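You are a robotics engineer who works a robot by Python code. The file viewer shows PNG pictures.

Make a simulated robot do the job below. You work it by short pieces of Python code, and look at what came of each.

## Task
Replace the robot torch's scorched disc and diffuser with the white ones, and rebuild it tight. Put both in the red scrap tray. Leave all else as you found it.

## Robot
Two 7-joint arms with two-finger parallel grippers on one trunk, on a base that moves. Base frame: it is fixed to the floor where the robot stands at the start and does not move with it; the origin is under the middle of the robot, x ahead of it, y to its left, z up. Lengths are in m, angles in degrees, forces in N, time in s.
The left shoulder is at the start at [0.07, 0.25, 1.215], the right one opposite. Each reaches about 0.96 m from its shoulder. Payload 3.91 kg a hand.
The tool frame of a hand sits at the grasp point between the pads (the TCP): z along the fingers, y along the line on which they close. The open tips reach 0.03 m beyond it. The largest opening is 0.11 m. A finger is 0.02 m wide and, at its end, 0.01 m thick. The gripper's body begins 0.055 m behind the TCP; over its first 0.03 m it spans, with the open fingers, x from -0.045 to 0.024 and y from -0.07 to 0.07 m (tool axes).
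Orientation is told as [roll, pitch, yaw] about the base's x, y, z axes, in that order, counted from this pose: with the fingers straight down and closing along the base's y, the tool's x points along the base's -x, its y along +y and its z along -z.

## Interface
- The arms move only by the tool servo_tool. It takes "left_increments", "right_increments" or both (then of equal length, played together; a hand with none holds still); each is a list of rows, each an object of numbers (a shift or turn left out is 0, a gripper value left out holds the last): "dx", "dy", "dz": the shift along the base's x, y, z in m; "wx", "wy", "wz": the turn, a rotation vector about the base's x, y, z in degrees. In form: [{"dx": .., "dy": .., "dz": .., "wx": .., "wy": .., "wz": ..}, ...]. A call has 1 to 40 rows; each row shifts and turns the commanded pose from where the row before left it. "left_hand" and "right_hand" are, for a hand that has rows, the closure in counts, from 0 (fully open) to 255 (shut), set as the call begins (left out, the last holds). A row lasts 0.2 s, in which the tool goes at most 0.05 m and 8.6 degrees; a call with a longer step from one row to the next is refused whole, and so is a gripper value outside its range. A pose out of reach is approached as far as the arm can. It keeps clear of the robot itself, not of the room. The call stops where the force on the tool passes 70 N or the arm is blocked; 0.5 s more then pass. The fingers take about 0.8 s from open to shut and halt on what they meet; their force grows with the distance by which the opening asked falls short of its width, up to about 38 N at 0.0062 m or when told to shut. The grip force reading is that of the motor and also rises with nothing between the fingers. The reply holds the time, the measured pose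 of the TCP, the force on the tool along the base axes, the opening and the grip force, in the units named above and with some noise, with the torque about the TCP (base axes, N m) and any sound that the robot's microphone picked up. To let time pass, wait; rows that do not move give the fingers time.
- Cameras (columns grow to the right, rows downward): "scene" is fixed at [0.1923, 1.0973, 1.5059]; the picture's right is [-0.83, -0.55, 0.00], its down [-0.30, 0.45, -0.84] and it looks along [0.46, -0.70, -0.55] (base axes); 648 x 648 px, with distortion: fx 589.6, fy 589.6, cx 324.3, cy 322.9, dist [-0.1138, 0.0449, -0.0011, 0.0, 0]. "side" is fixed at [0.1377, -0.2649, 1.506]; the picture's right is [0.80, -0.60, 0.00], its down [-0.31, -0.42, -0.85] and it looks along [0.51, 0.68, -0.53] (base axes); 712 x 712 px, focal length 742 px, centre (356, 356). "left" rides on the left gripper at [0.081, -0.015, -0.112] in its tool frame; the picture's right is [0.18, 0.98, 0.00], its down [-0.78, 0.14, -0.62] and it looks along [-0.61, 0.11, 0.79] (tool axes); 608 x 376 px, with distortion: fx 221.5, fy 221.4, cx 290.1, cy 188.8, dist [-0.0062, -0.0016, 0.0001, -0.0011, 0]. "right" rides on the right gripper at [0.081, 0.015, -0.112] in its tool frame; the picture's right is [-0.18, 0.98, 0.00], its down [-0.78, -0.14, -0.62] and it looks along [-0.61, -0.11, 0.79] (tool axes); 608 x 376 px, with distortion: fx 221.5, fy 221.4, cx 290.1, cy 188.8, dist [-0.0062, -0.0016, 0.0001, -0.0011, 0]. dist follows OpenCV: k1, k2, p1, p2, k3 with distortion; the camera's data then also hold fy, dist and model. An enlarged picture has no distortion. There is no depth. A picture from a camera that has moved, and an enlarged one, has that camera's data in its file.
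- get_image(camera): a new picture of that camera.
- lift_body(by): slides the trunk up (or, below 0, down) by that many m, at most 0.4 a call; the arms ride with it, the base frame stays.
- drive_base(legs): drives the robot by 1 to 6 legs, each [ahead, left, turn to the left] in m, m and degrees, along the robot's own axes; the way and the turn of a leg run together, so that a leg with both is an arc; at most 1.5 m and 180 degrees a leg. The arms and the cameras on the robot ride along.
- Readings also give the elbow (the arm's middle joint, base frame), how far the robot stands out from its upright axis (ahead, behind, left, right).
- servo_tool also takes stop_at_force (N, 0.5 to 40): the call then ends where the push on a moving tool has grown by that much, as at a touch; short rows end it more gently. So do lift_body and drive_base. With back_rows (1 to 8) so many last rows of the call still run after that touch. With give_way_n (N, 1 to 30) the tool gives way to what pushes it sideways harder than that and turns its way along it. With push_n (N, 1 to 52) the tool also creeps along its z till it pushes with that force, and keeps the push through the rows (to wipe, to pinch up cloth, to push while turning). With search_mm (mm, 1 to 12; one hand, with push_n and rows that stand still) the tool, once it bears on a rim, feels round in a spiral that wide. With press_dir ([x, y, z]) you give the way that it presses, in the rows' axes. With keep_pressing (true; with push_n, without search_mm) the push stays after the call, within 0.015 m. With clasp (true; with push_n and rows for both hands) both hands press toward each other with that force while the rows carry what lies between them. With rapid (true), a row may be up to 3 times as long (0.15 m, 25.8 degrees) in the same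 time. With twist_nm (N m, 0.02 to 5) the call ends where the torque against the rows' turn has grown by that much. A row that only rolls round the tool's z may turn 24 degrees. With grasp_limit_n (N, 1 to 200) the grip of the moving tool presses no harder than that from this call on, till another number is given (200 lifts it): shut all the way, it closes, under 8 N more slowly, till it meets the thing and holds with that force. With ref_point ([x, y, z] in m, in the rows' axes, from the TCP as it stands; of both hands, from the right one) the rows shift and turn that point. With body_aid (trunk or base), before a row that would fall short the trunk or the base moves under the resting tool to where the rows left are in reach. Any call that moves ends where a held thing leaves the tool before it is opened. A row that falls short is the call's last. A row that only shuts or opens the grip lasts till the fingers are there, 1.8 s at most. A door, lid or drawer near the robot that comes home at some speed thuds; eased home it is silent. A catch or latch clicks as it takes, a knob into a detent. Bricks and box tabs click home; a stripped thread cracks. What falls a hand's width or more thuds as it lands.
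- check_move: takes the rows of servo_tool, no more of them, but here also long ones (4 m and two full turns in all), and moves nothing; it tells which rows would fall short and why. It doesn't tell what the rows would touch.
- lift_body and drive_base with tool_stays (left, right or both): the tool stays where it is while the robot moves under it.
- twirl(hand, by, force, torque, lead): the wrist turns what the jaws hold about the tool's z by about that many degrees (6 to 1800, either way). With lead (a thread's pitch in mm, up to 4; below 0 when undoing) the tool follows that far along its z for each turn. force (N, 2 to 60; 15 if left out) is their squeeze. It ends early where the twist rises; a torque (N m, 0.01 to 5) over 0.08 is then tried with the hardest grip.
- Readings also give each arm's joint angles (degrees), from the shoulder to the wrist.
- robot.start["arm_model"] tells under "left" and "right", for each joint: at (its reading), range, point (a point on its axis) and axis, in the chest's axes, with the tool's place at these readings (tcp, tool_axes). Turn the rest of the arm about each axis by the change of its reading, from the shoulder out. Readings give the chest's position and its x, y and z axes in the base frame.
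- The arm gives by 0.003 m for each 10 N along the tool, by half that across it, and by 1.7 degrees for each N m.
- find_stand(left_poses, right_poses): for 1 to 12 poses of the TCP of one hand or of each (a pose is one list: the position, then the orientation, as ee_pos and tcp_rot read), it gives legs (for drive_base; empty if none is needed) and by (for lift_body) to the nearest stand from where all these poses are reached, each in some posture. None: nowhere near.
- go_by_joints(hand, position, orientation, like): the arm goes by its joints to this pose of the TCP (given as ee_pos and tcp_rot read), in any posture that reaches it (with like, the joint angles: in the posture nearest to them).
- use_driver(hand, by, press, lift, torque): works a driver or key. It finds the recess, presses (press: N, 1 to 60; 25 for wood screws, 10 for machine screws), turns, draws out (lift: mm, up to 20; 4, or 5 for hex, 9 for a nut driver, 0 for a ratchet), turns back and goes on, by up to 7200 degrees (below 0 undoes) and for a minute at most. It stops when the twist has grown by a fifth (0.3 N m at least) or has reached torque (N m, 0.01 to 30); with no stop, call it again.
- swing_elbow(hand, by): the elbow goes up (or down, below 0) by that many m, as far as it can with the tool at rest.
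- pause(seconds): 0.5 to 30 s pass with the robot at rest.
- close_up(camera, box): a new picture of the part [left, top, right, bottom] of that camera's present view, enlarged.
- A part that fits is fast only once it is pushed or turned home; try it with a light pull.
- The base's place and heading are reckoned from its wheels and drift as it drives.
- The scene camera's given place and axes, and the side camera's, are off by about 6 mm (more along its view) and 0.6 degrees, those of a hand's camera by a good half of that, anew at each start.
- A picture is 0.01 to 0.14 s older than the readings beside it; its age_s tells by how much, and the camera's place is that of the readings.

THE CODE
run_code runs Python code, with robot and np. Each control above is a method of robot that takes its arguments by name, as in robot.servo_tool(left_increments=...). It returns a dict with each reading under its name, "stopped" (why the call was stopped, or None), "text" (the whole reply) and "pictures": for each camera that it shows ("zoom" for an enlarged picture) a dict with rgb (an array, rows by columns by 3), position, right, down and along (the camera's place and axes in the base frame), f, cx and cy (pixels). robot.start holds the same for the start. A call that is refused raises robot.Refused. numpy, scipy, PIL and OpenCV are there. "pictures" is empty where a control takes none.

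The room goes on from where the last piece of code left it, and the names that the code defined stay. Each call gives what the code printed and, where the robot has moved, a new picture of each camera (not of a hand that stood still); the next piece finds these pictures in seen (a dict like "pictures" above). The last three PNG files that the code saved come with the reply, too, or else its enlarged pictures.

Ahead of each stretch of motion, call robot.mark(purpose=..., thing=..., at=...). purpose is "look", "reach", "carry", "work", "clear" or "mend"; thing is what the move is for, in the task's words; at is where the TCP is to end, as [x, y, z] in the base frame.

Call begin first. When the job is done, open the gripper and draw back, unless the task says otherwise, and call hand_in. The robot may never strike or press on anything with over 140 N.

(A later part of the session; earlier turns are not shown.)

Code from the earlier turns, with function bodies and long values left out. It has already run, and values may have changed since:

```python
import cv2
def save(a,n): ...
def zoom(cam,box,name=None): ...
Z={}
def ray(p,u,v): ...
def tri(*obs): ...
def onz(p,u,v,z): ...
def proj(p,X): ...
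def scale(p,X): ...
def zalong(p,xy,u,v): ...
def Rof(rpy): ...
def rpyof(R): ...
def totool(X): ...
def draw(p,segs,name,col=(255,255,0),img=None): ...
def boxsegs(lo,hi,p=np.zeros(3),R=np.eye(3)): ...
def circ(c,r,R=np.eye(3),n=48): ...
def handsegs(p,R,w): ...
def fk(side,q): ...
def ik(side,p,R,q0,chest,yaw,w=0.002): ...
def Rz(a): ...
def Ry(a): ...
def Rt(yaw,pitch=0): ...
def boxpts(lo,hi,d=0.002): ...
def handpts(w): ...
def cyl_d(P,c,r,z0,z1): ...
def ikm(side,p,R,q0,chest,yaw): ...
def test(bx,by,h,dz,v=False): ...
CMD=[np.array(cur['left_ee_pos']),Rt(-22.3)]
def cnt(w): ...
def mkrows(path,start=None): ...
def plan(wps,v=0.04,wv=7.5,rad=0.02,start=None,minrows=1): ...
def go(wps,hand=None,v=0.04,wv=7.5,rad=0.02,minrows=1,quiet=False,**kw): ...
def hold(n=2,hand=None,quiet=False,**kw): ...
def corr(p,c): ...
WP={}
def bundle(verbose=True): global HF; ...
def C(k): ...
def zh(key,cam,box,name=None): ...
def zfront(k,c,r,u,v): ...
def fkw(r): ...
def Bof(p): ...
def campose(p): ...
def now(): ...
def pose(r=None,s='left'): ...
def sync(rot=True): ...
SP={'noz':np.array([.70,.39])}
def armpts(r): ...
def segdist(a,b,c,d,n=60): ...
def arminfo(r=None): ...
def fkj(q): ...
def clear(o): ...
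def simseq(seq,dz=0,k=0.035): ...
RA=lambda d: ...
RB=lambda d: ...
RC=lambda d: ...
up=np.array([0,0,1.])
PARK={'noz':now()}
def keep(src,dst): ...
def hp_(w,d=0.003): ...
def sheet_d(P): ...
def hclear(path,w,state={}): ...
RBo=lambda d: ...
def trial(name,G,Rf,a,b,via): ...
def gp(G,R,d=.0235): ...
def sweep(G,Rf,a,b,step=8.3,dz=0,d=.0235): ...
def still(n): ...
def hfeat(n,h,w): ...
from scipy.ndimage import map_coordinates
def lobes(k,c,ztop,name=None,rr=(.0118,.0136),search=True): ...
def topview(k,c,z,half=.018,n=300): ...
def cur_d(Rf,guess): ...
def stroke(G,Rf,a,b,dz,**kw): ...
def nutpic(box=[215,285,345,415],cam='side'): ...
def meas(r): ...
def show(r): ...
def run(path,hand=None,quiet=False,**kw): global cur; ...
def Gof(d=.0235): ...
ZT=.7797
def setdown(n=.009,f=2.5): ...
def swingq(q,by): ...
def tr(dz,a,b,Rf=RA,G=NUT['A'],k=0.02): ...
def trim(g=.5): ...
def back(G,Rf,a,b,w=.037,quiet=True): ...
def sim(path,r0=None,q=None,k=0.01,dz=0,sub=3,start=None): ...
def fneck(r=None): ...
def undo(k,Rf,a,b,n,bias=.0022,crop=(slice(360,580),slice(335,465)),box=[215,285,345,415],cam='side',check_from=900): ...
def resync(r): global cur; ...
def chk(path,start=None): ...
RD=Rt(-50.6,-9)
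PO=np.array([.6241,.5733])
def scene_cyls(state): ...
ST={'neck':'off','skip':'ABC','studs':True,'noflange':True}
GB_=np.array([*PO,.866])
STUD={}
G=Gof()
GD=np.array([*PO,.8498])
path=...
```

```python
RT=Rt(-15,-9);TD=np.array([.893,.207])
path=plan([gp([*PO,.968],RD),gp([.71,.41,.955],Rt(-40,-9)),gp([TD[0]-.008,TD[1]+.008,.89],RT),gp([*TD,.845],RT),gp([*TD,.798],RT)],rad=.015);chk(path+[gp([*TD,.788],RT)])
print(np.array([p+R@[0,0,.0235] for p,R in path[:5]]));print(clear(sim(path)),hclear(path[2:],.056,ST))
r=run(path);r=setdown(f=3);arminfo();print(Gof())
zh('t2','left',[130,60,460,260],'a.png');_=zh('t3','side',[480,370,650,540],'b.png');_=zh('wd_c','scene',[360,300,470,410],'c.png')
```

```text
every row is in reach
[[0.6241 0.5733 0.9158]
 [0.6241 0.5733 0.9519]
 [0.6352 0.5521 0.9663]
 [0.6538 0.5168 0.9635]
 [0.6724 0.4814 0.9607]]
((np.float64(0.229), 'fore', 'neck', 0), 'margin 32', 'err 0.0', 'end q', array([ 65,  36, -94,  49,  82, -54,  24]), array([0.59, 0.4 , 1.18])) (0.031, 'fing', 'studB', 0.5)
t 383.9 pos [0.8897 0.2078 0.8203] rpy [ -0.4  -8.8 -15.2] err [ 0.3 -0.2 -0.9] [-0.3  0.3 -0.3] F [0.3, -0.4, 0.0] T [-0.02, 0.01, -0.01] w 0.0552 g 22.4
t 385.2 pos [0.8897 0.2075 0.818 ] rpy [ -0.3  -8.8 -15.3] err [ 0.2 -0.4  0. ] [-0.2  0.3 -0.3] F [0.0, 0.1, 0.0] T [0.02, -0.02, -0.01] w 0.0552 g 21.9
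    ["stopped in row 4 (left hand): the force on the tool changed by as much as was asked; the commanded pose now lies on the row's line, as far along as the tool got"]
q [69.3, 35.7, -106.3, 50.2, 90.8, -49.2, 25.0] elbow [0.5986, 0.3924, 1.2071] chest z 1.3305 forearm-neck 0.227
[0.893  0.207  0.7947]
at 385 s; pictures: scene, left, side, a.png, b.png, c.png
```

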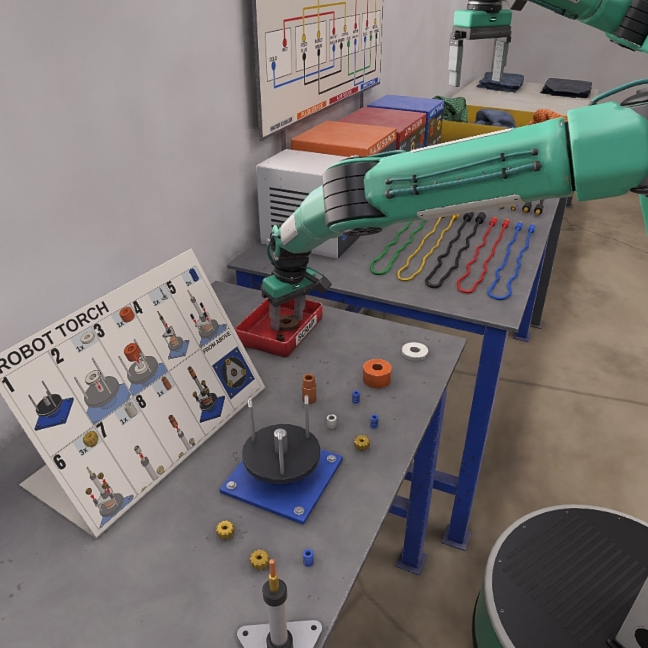

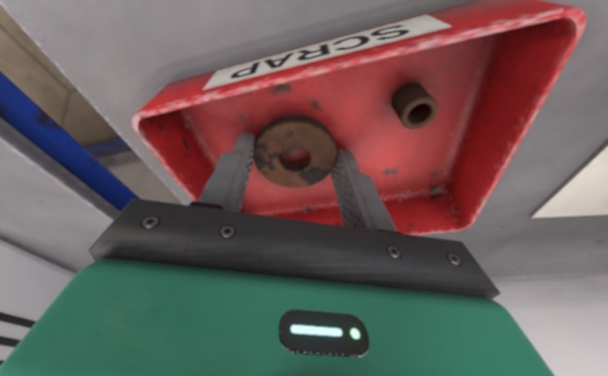

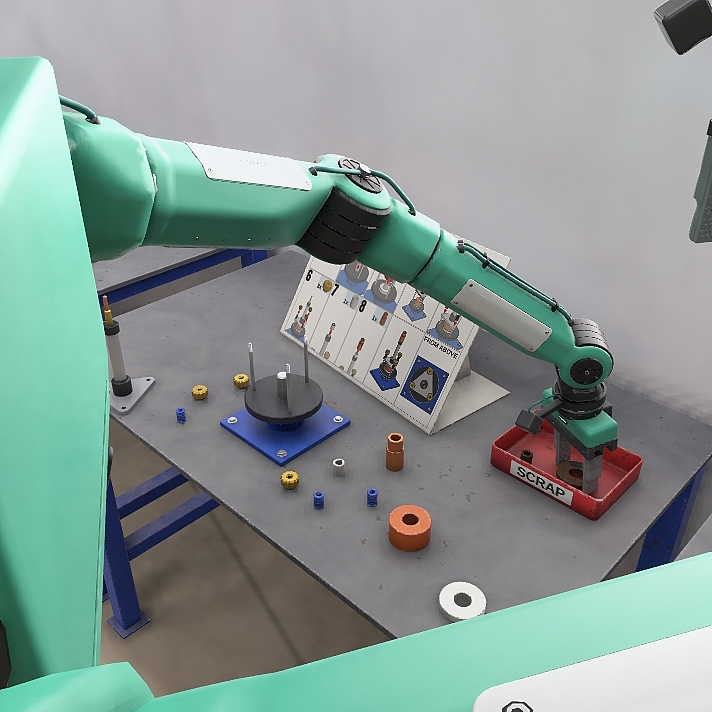

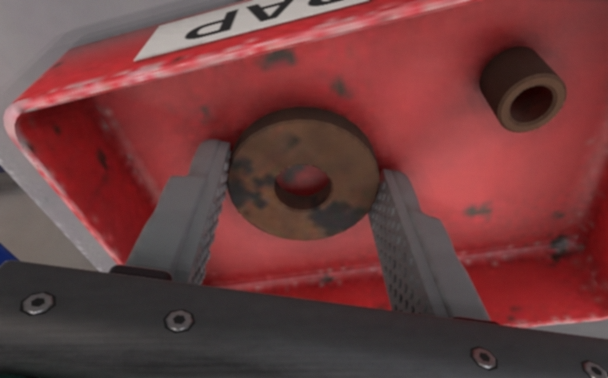

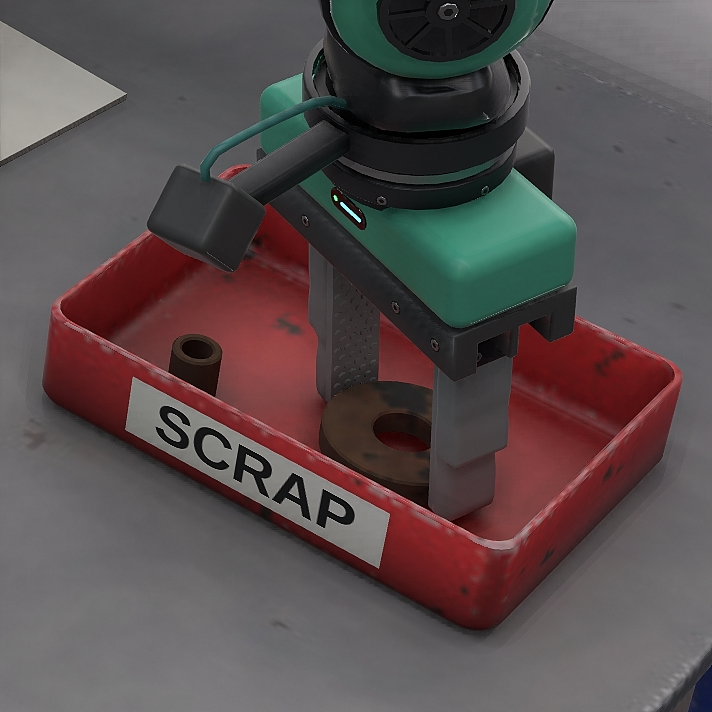

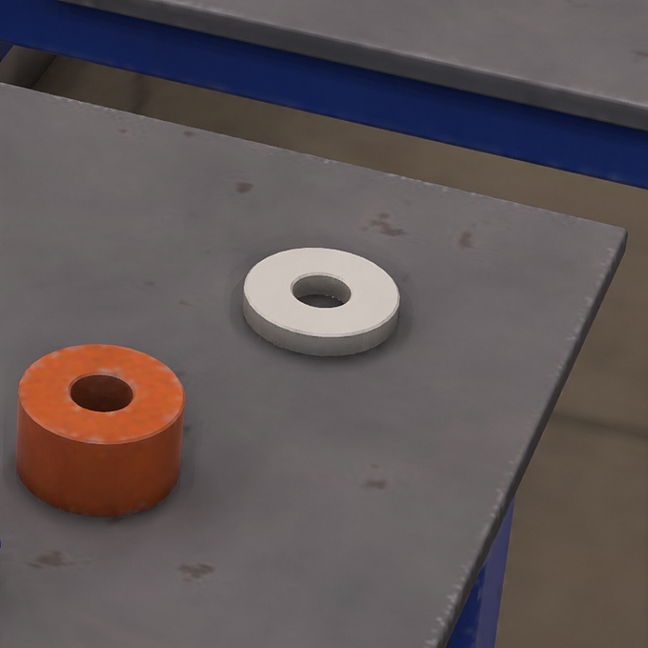

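```python
print(onz(C('wd_c'),321,290,.7892),WP['disc'],'block',onz(C('wd_c'),101,392,ZT+.0325))
WD=np.array([*WP['disc'][:2],ZT+.0097]);G=Gof();RW=Rt(-35,-9)
path=[gp(G-up*.001,RT)]*2+plan([gp(G+up*.075,RT),gp([.68,.155,.86],RW),gp([*WD[:2],.84],RW),gp([*WD[:2],.812],RW)],rad=.015,start=gp(G-up*.001,RT));chk(path+[gp(WD,RW)])
print(np.array([p+R@[0,0,.0235] for p,R in path[:7]]));print(clear(sim(path)))
robot.mark(purpose="reach",thing="white disc",at=list(map(float,gp(WD,RW)[0])))
r=run(path,hand=cnt(.071));trim(.4);arminfo()
r=go([gp(WD,RW)],v=.005,stop_at_force=5)
zh('t2','left',[190,70,400,210],'a.png');_=zh('t','scene',[360,300,470,410],'b.png')
```

```text
[0.6012 0.1412 0.7892] [0.6012 0.1407 0.7892] block [0.623  0.2662 0.8122]
every row is in reach
[[0.893  0.207  0.7937]
 [0.893  0.207  0.7937]
 [0.893  0.207  0.813 ]
 [0.893  0.207  0.8478]
 [0.8768 0.203  0.869 ]
 [0.8393 0.1939 0.8673]
 [0.8017 0.1847 0.8656]]
((np.float64(0.335), 'elbow', 'neck', 13), 'margin 34', 'err 0.0', 'end q', array([  63,   49, -106,  108,   50,  -58,   61]), array([0.56, 0.48, 1.2 ]))
t 389.1 pos [0.5984 0.1413 0.8355] rpy [ -0.2  -9.2 -35.2] err [ 0.2 -1.5  0.3] [-0.3 -0.  -0.2] F [-1.0, -1.0, 0.8] T [0.03, -0.01, 0.01] w 0.0711 g 0.0
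q [71.2, 47.1, -116.4, 108.3, 51.3, -53.5, 65.5] elbow [0.58, 0.4674, 1.2288] chest z 1.3299 forearm-neck 0.195
t 390.9 pos [0.5995 0.1421 0.8115] rpy [ -0.2  -9.1 -35.2] err [ 1.3 -0.7 -1.1] [-0.2 -0.  -0.2] F [-0.9, -0.1, -0.3] T [0.01, 0.0, -0.04] w 0.0711 g 0.0
at 391 s; pictures: scene, left, side, a.png, b.png
```

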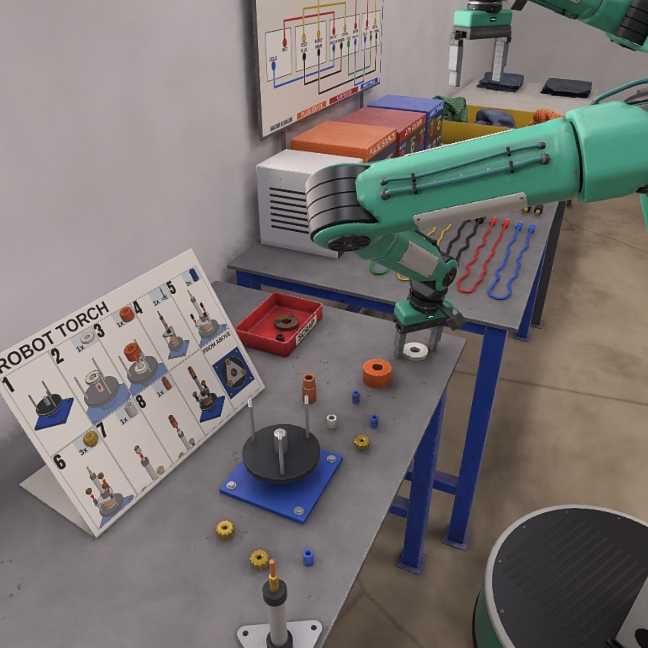

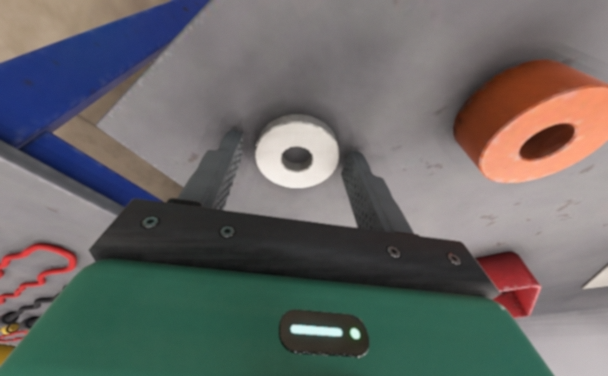

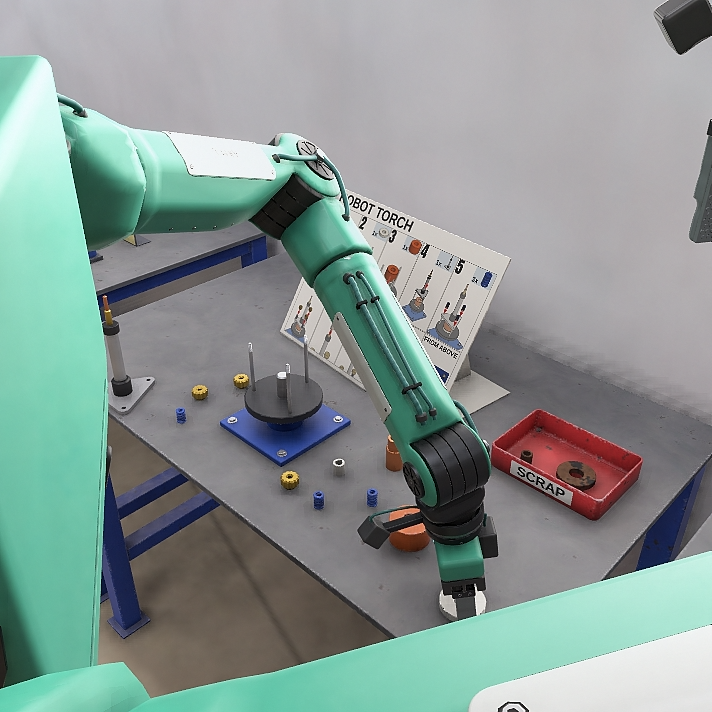

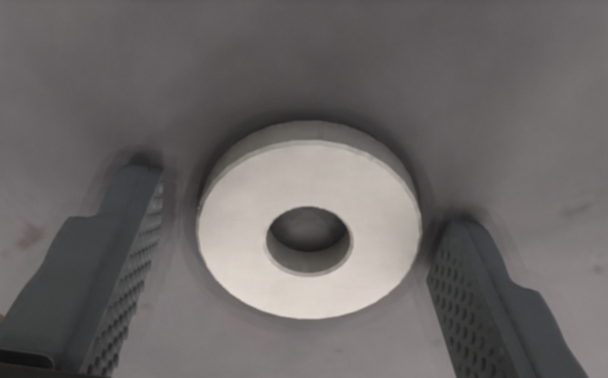

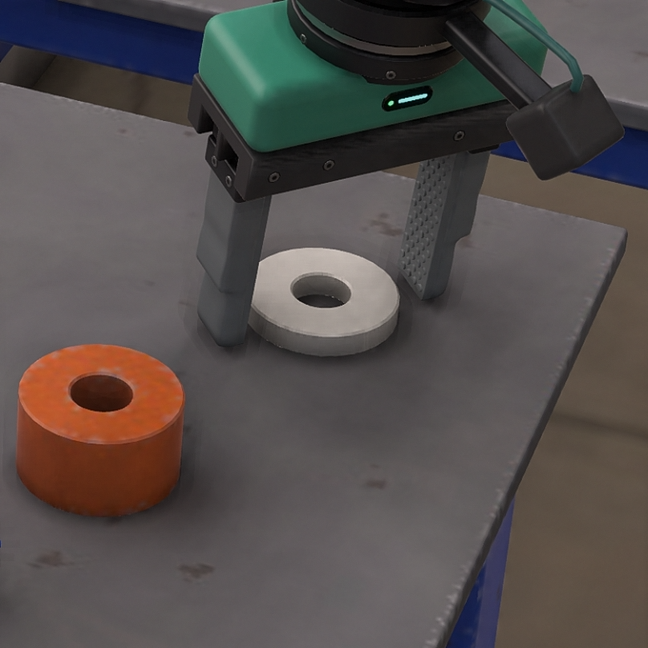

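```python
r=hold(3,hand=255,grasp_limit_n=25)
robot.mark(purpose="carry",thing="white disc",at=list(map(float,gp(GD,RD)[0])))
path=plan([gp(WD+up*.07,RW),gp([.615,.42,.96],RD),gp([*PO,.968],RD),gp([*PO,.925],RD)],rad=.015)
path+=plan([gp(GD+up*.044,RD)],start=path[-1],v=.01);chk(path)
print(np.array([p+R@[0,0,.0235] for p,R in path[-9:]]));print(hclear(path,.056,ST))
r=run(path)
zh('t2','left',[190,70,400,210],'a.png');zh('t','scene',[215,365,335,485],'b.png');_=zh('t3','side',[215,300,345,430],'c.png')
```

```text
t 392.2 pos [0.5992 0.1421 0.8114] rpy [  0.   -9.1 -35.2] err [ 0.9 -0.7 -1.2] [-0.  -0.1 -0.2] F [0.8, 0.9, -0.5] T [-0.01, 0.02, -0.01] w 0.0544 g 22.3
every row is in reach
[[0.6218 0.5346 0.966 ]
 [0.6239 0.5696 0.964 ]
 [0.6241 0.5733 0.9386]
 [0.6241 0.5733 0.925 ]
 [0.6241 0.5733 0.9205]
 [0.6241 0.5733 0.9125]
 [0.6241 0.5733 0.9036]
 [0.6241 0.5733 0.8969]
 [0.6241 0.5733 0.8938]]
(0.0119, 'fing', 'studB', 14.5)
t 396.9 pos [0.6232 0.5759 0.9167] rpy [ -0.   -8.9 -50.8] err [ 1.4 -0.2 -0.3] [ 0.   0.1 -0.2] F [-0.3, 0.4, -0.5] T [-0.03, 0.0, 0.02] w 0.0544 g 22.2
at 397 s; pictures: scene, left, side, a.png, b.png, c.png
```

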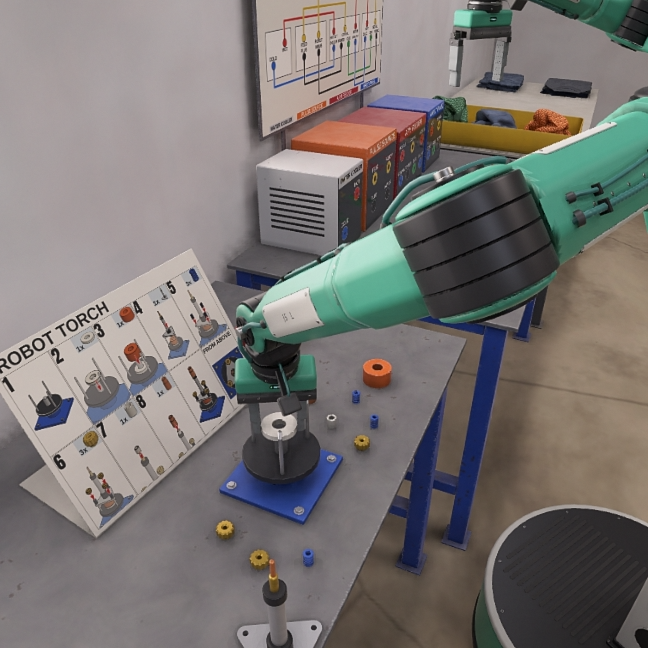

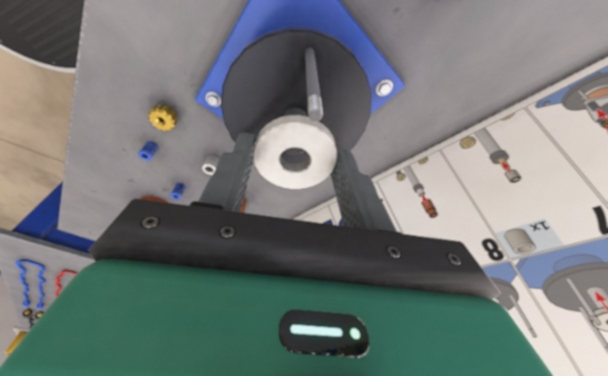

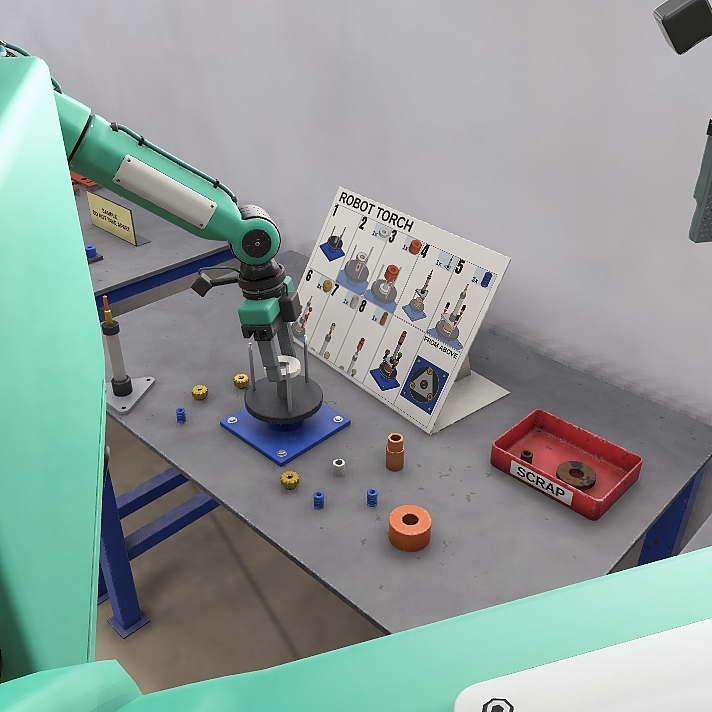

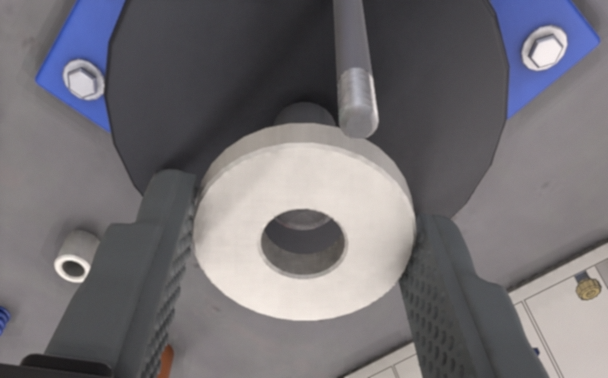

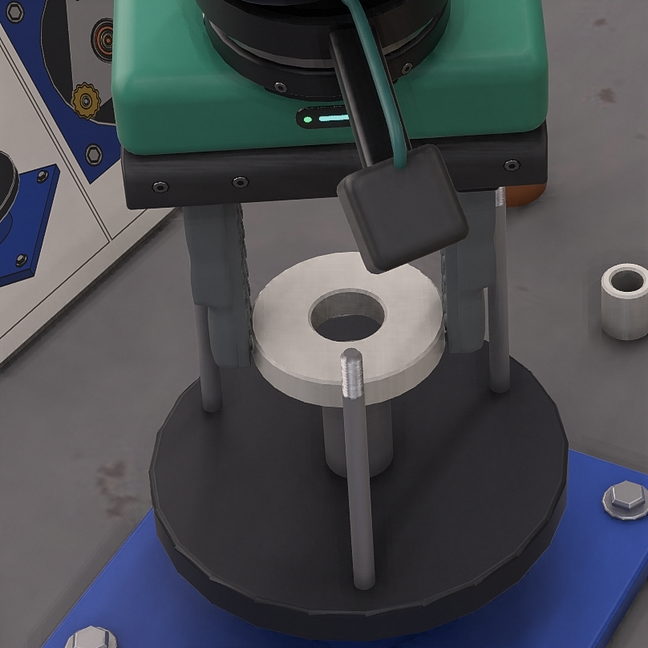

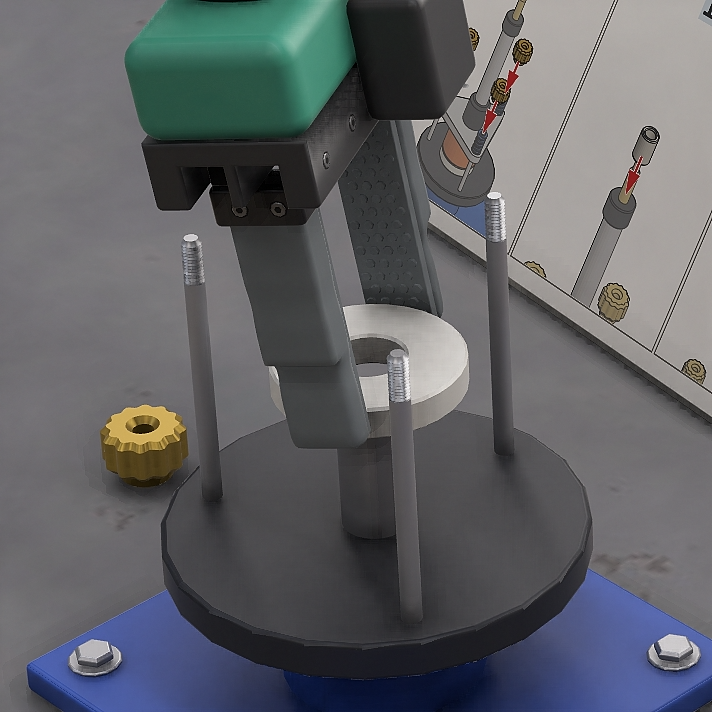

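```python
X,e=tri((C('t'),347,315),(C('t3'),369.5,357));print(X,e,(X[:2]-np.array([.6239,.5733]))*1000)
save(np.hstack([draw(C('t'),[circ(X,.0283),circ(X,.011)],None)[200:480,200:500],draw(C('t3'),[circ(X,.0283),circ(X,.011)],None)[240:520,220:520]]),'a.png')
```

```text
[0.6252 0.5736 0.8946] [0.1, 0.1] [1.2558 0.3141]
at 397 s; pictures: a.png
```

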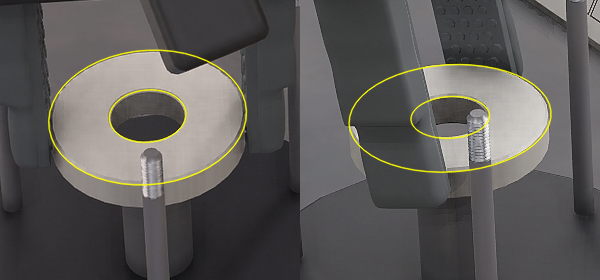

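```python
def insert(dxy,lead,depth,f=5,v=.005,v2=.002):
    """shift by dxy over the first `lead` m, go on down to depth+3 mm, stop at the touch"""
    p0,R=CMD[0].copy(),CMD[1].copy();d=np.r_[dxy,0]
    zs=list(np.linspace(0,lead,3)[1:]);z=lead
    while z<depth+.0035:
        z+=v if z<depth-.004-v else v2;zs.append(z)
    return run([(p0+d*min(1,z/lead*1.5)-up*z,R) for z in zs],stop_at_force=f)
z0=CMD[0][2]
r=insert([-.0011,-.0003],.004,.045);print('went down',z0-CMD[0][2])
zh('t','scene',[215,385,335,505],'b.png');_=zh('t3','side',[215,300,345,430],'c.png')
```

```text
t 400.2 pos [0.6227 0.5761 0.8723] rpy [ -0.1  -8.9 -50.8] err [ 2.1  0.3 -0. ] [ 0.   0.1 -0.2] F [-0.3, 0.2, -0.9] T [-0.01, 0.01, 0.02] w 0.0544 g 22.2
    ["stopped in row 14 (left hand): the force on the tool changed by as much as was asked; the commanded pose now lies on the row's line, as far along as the tool got"]
went down 0.04475000000000007
at 400 s; pictures: scene, left, side, b.png, c.png
```

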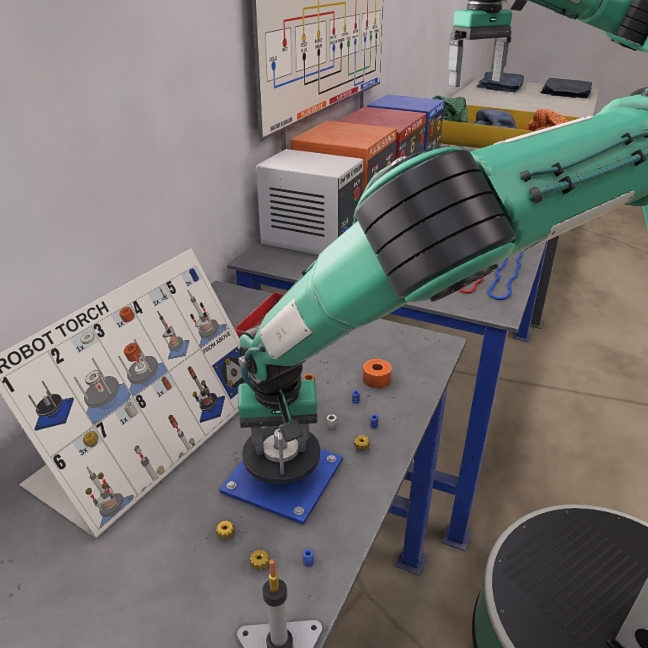

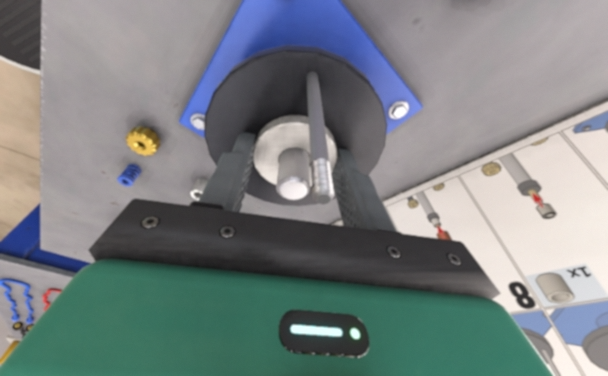

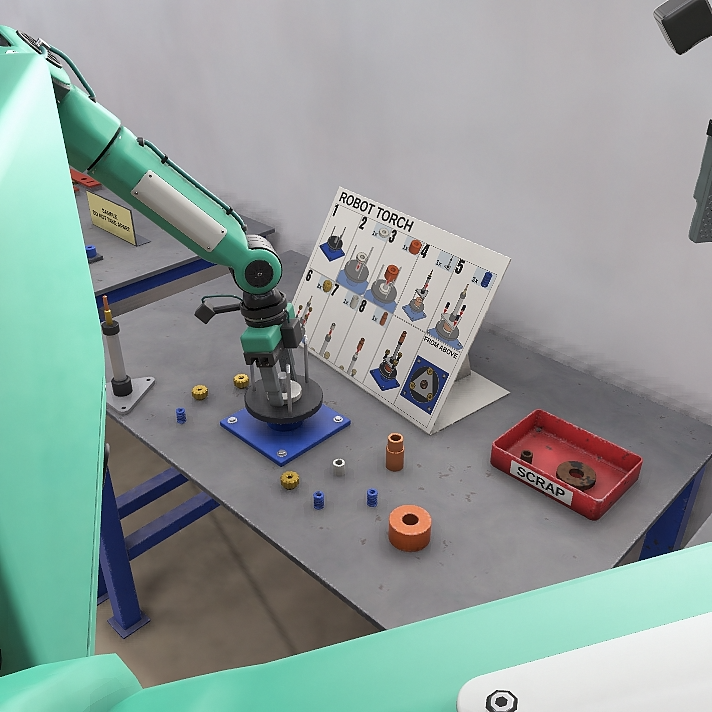

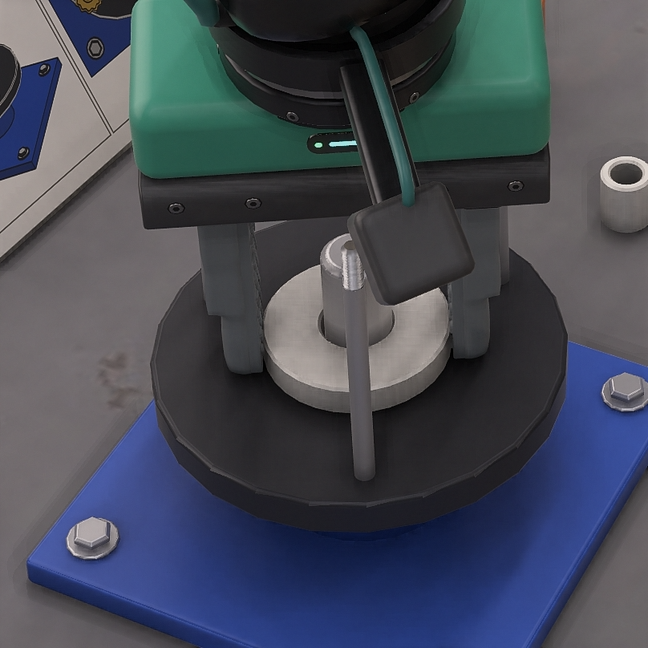

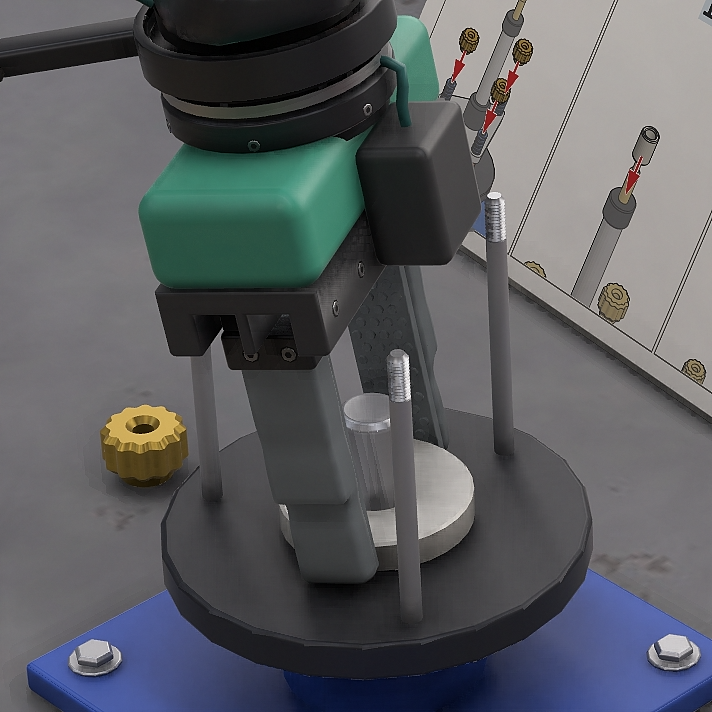

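```python
def ringfit(keys,X0,rad,it=2,span=.0012):
    """refine a horizontal circle (centre X0, radii rad) on image edges in several views"""
    t=np.linspace(0,2*np.pi,120,endpoint=False);E=[]
    for k in keys:
        g=cv2.GaussianBlur(Z[k]['rgb'].astype('f'),(0,0),1.0)
        E.append(np.sqrt(np.sqrt((cv2.Sobel(g,-1,1,0)**2+cv2.Sobel(g,-1,0,1)**2).sum(2))))
    Cs=[C(k) for k in keys]
    def sc(X):
        s=0
        for p,e in zip(Cs,E):
            for r_ in rad:
                q=proj(p,np.stack([X[0]+r_*np.cos(t),X[1]+r_*np.sin(t),X[2]+0*t],1));s+=map_coordinates(e,[q[:,1],q[:,0]],order=1,mode='nearest').mean()
        return s
    X=np.array(X0,float)
    for i in range(it):
        g=np.linspace(-span,span,7)/3**i;X=max((X+[a,b,c] for a in g for b in g for c in (g if len(keys)>1 else [0])),key=sc)
    return X
zh('t','scene',[330,320,440,430],'a.png');zh('t3','side',[350,470,470,590],'b.png')
XB=ringfit(['t','t3'],[.6245,.266,.8118],[.0275,.0113],span=.002);print(XB)
GBk=np.array([*XB[:2],ZT+.0165]);G=Gof();CMD[0]=CMD[0]+[.001,0,0]
path=[gp(Gof()-up*.0004,RD)]*2+plan([gp([*PO,.965],RD),gp([.625,.45,.95],RD),gp([*XB[:2],.86],RD),gp([*XB[:2],.825],RD)],rad=.015)
path+=plan([gp(GBk,RD)],start=path[-1],v=.012);chk(path);print(hclear(path[2:],.071,ST))
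robot.mark(purpose="reach",thing="orange block",at=list(map(float,path[-1][0])))
r=run(path,hand=cnt(.071))
_=zh('t2','left',[190,70,400,210],'c.png')
```

```text
[0.6238 0.2651 0.8114]
every row is in reach
(0.0108, 'fing', 'studB', 0.0)
t 404.9 pos [0.6216 0.2682 0.8197] rpy [ -0.1  -8.9 -50.8] err [0.1 0.2 0.2] [-0.   0.1 -0.2] F [1.1, -0.1, -0.1] T [0.0, -0.01, 0.01] w 0.0716 g 0.0
at 405 s; pictures: scene, left, side, a.png, b.png, c.png
```

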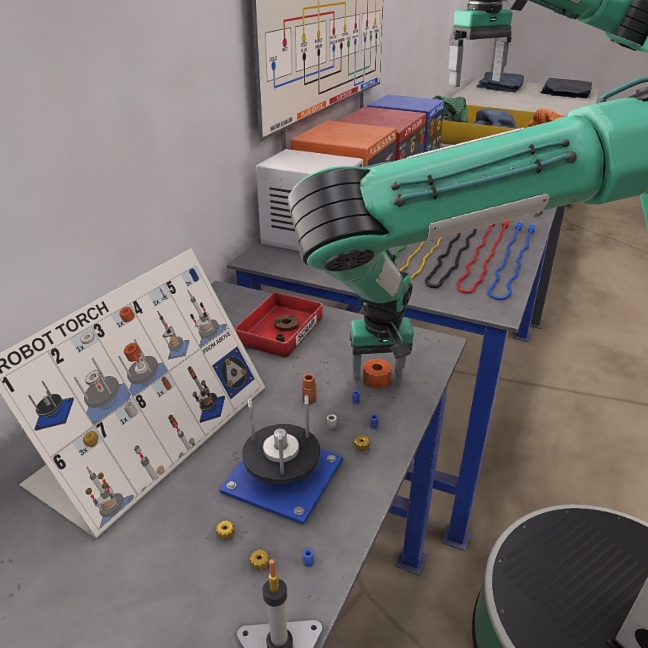

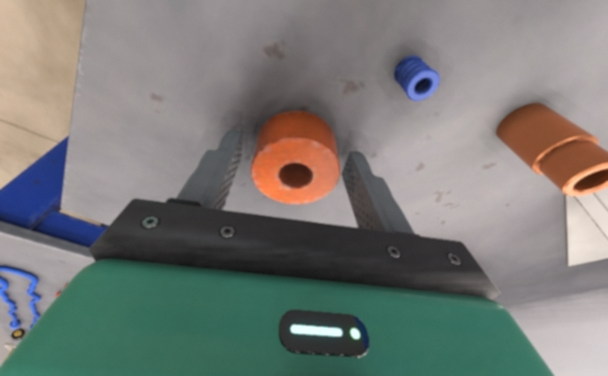

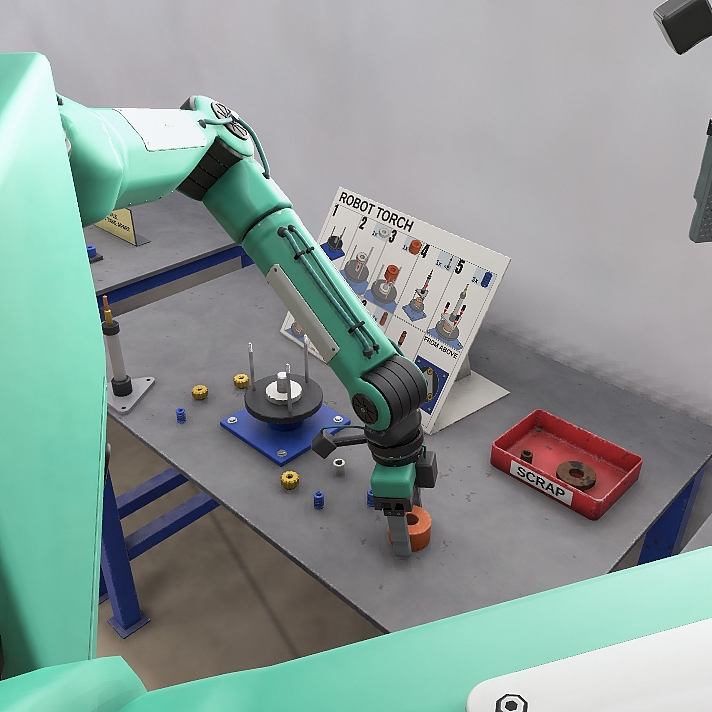

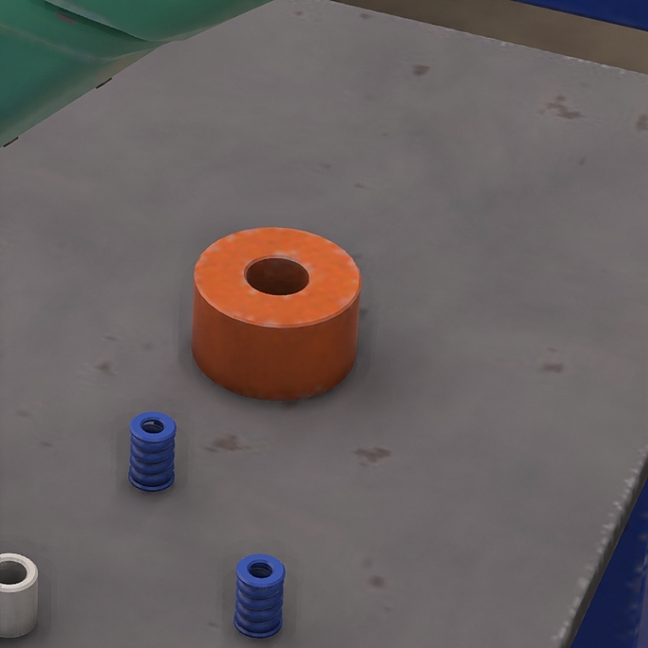

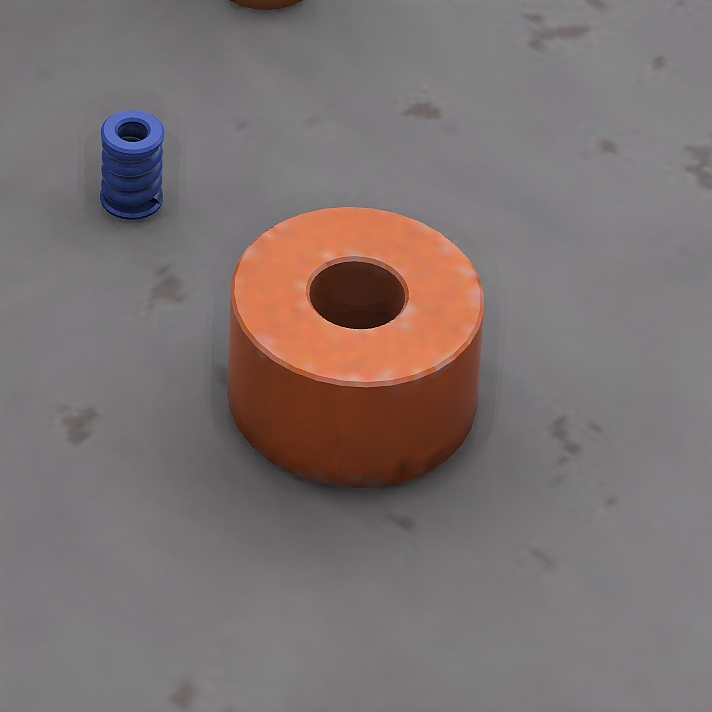

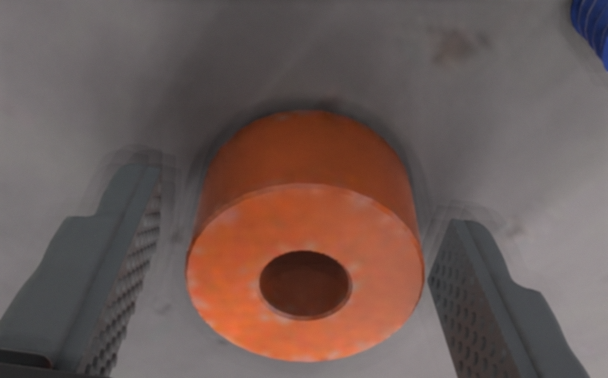

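```python
SPC=tri((C('t'),152,425),(C('t3'),132,130));print('spring C',SPC)
r=hold(3,hand=255,grasp_limit_n=25)
PO=np.array([.6239,.5733])
robot.mark(purpose="carry",thing="orange block",at=list(map(float,gp(GB_,RD)[0])))
path=plan([gp(GBk+up*.07,RD),gp([.625,.44,.968],RD),gp([*PO,.975],RD),gp([*PO,.935],RD)],rad=.015)
path+=plan([gp([*PO,.9005],RD)],start=path[-1],v=.01);chk(path)
r=run(path)
zh('t','scene',[215,365,335,485]);zh('t3','side',[215,300,345,430])
X=ringfit(['t','t3'],[*PO,.9005+.0152],[.0275,.0113],span=.0021);print(X,(X[:2]-PO)*1000)
save(np.hstack([draw(C('t'),[circ(X,.0275),circ(X,.0113)],None)[150:480,200:500],draw(C('t3'),[circ(X,.0275),circ(X,.0113)],None)[190:520,220:520]]),'a.png')
```

```text
spring C (array([0.6235, 0.3454, 0.8014]), [0.11, 0.11])
t 406.8 pos [0.6217 0.2683 0.8191] rpy [ -0.2  -8.9 -50.8] err [ 0.2  0.3 -0.3] [-0.1  0.2 -0.2] F [1.0, -0.7, 0.5] T [0.03, -0.02, 0.0] w 0.0556 g 22.7
every row is in reach
t 410.9 pos [0.6212 0.5761 0.9229] rpy [ -0.3  -8.9 -50.7] err [-0.4 -0.1 -0.8] [-0.1  0.3 -0.2] F [0.8, -0.2, -1.5] T [0.0, 0.0, 0.02] w 0.0556 g 22.0
[0.623  0.5735 0.9169] [-0.9333  0.2333]
at 411 s; pictures: scene, left, side, a.png
```

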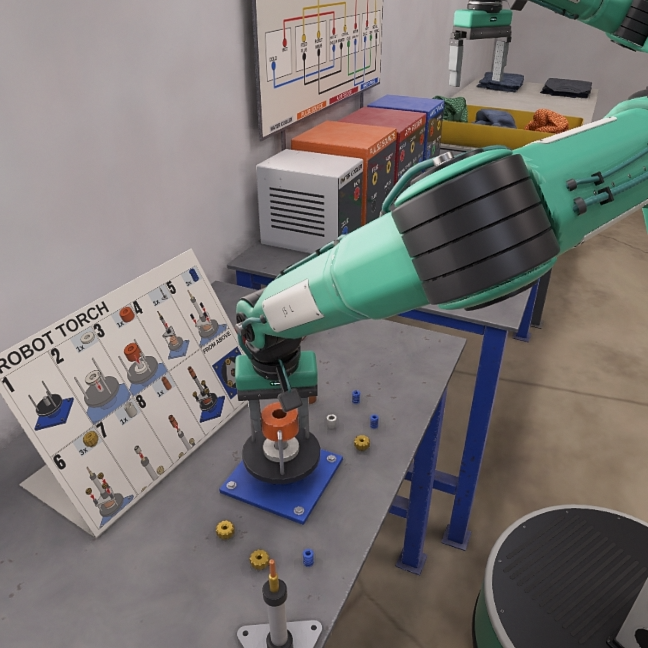

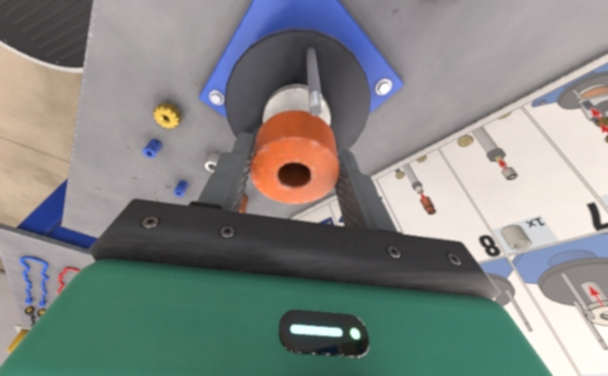

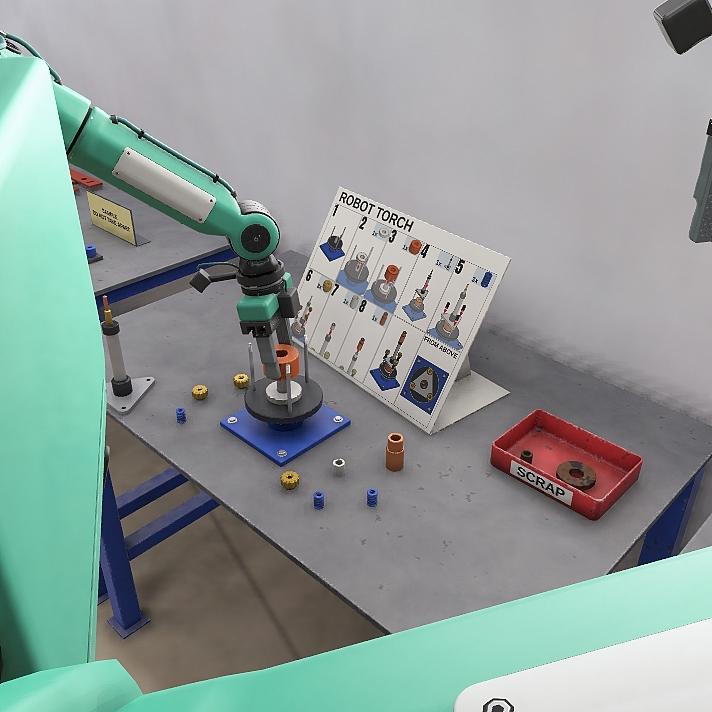

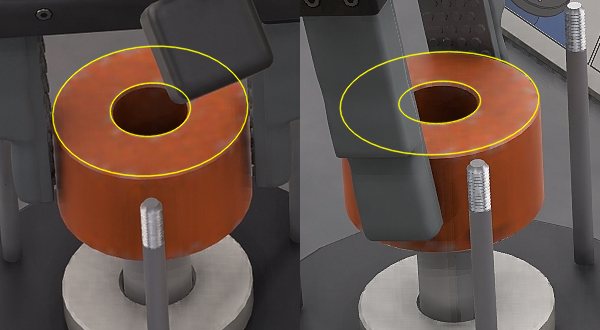

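```python
z0=CMD[0][2]
r=insert([.0007,-.0002],.004,.035);print('went down',z0-CMD[0][2])
_=zh('t3','side',[215,300,345,430],'c.png')
zh('t','scene',[200,520,360,648],'a.png');zh('t2','side',[60,285,200,425],'b.png')
hC=tri((C('t'),185,543),(C('t2'),450,483));print(np.abs(Z['t']['rgb'][230:,150:500].astype(int)-Z['nk_c']['rgb'][230:,150:500]).mean())
```

```text
t 413.7 pos [0.6215 0.5762 0.8899] rpy [ -0.3  -8.9 -50.7] err [-0.8  0.2  0. ] [-0.1  0.3 -0.1] F [0.7, 0.9, -1.6] T [0.04, -0.02, -0.01] w 0.0556 g 22.0
    ["stopped in row 12 (left hand): the force on the tool changed by as much as was asked; the commanded pose now lies on the row's line, as far along as the tool got"]
went down 0.03380000000000005
1.1112668033720665
at 414 s; pictures: scene, left, side, c.png, a.png, b.png
```

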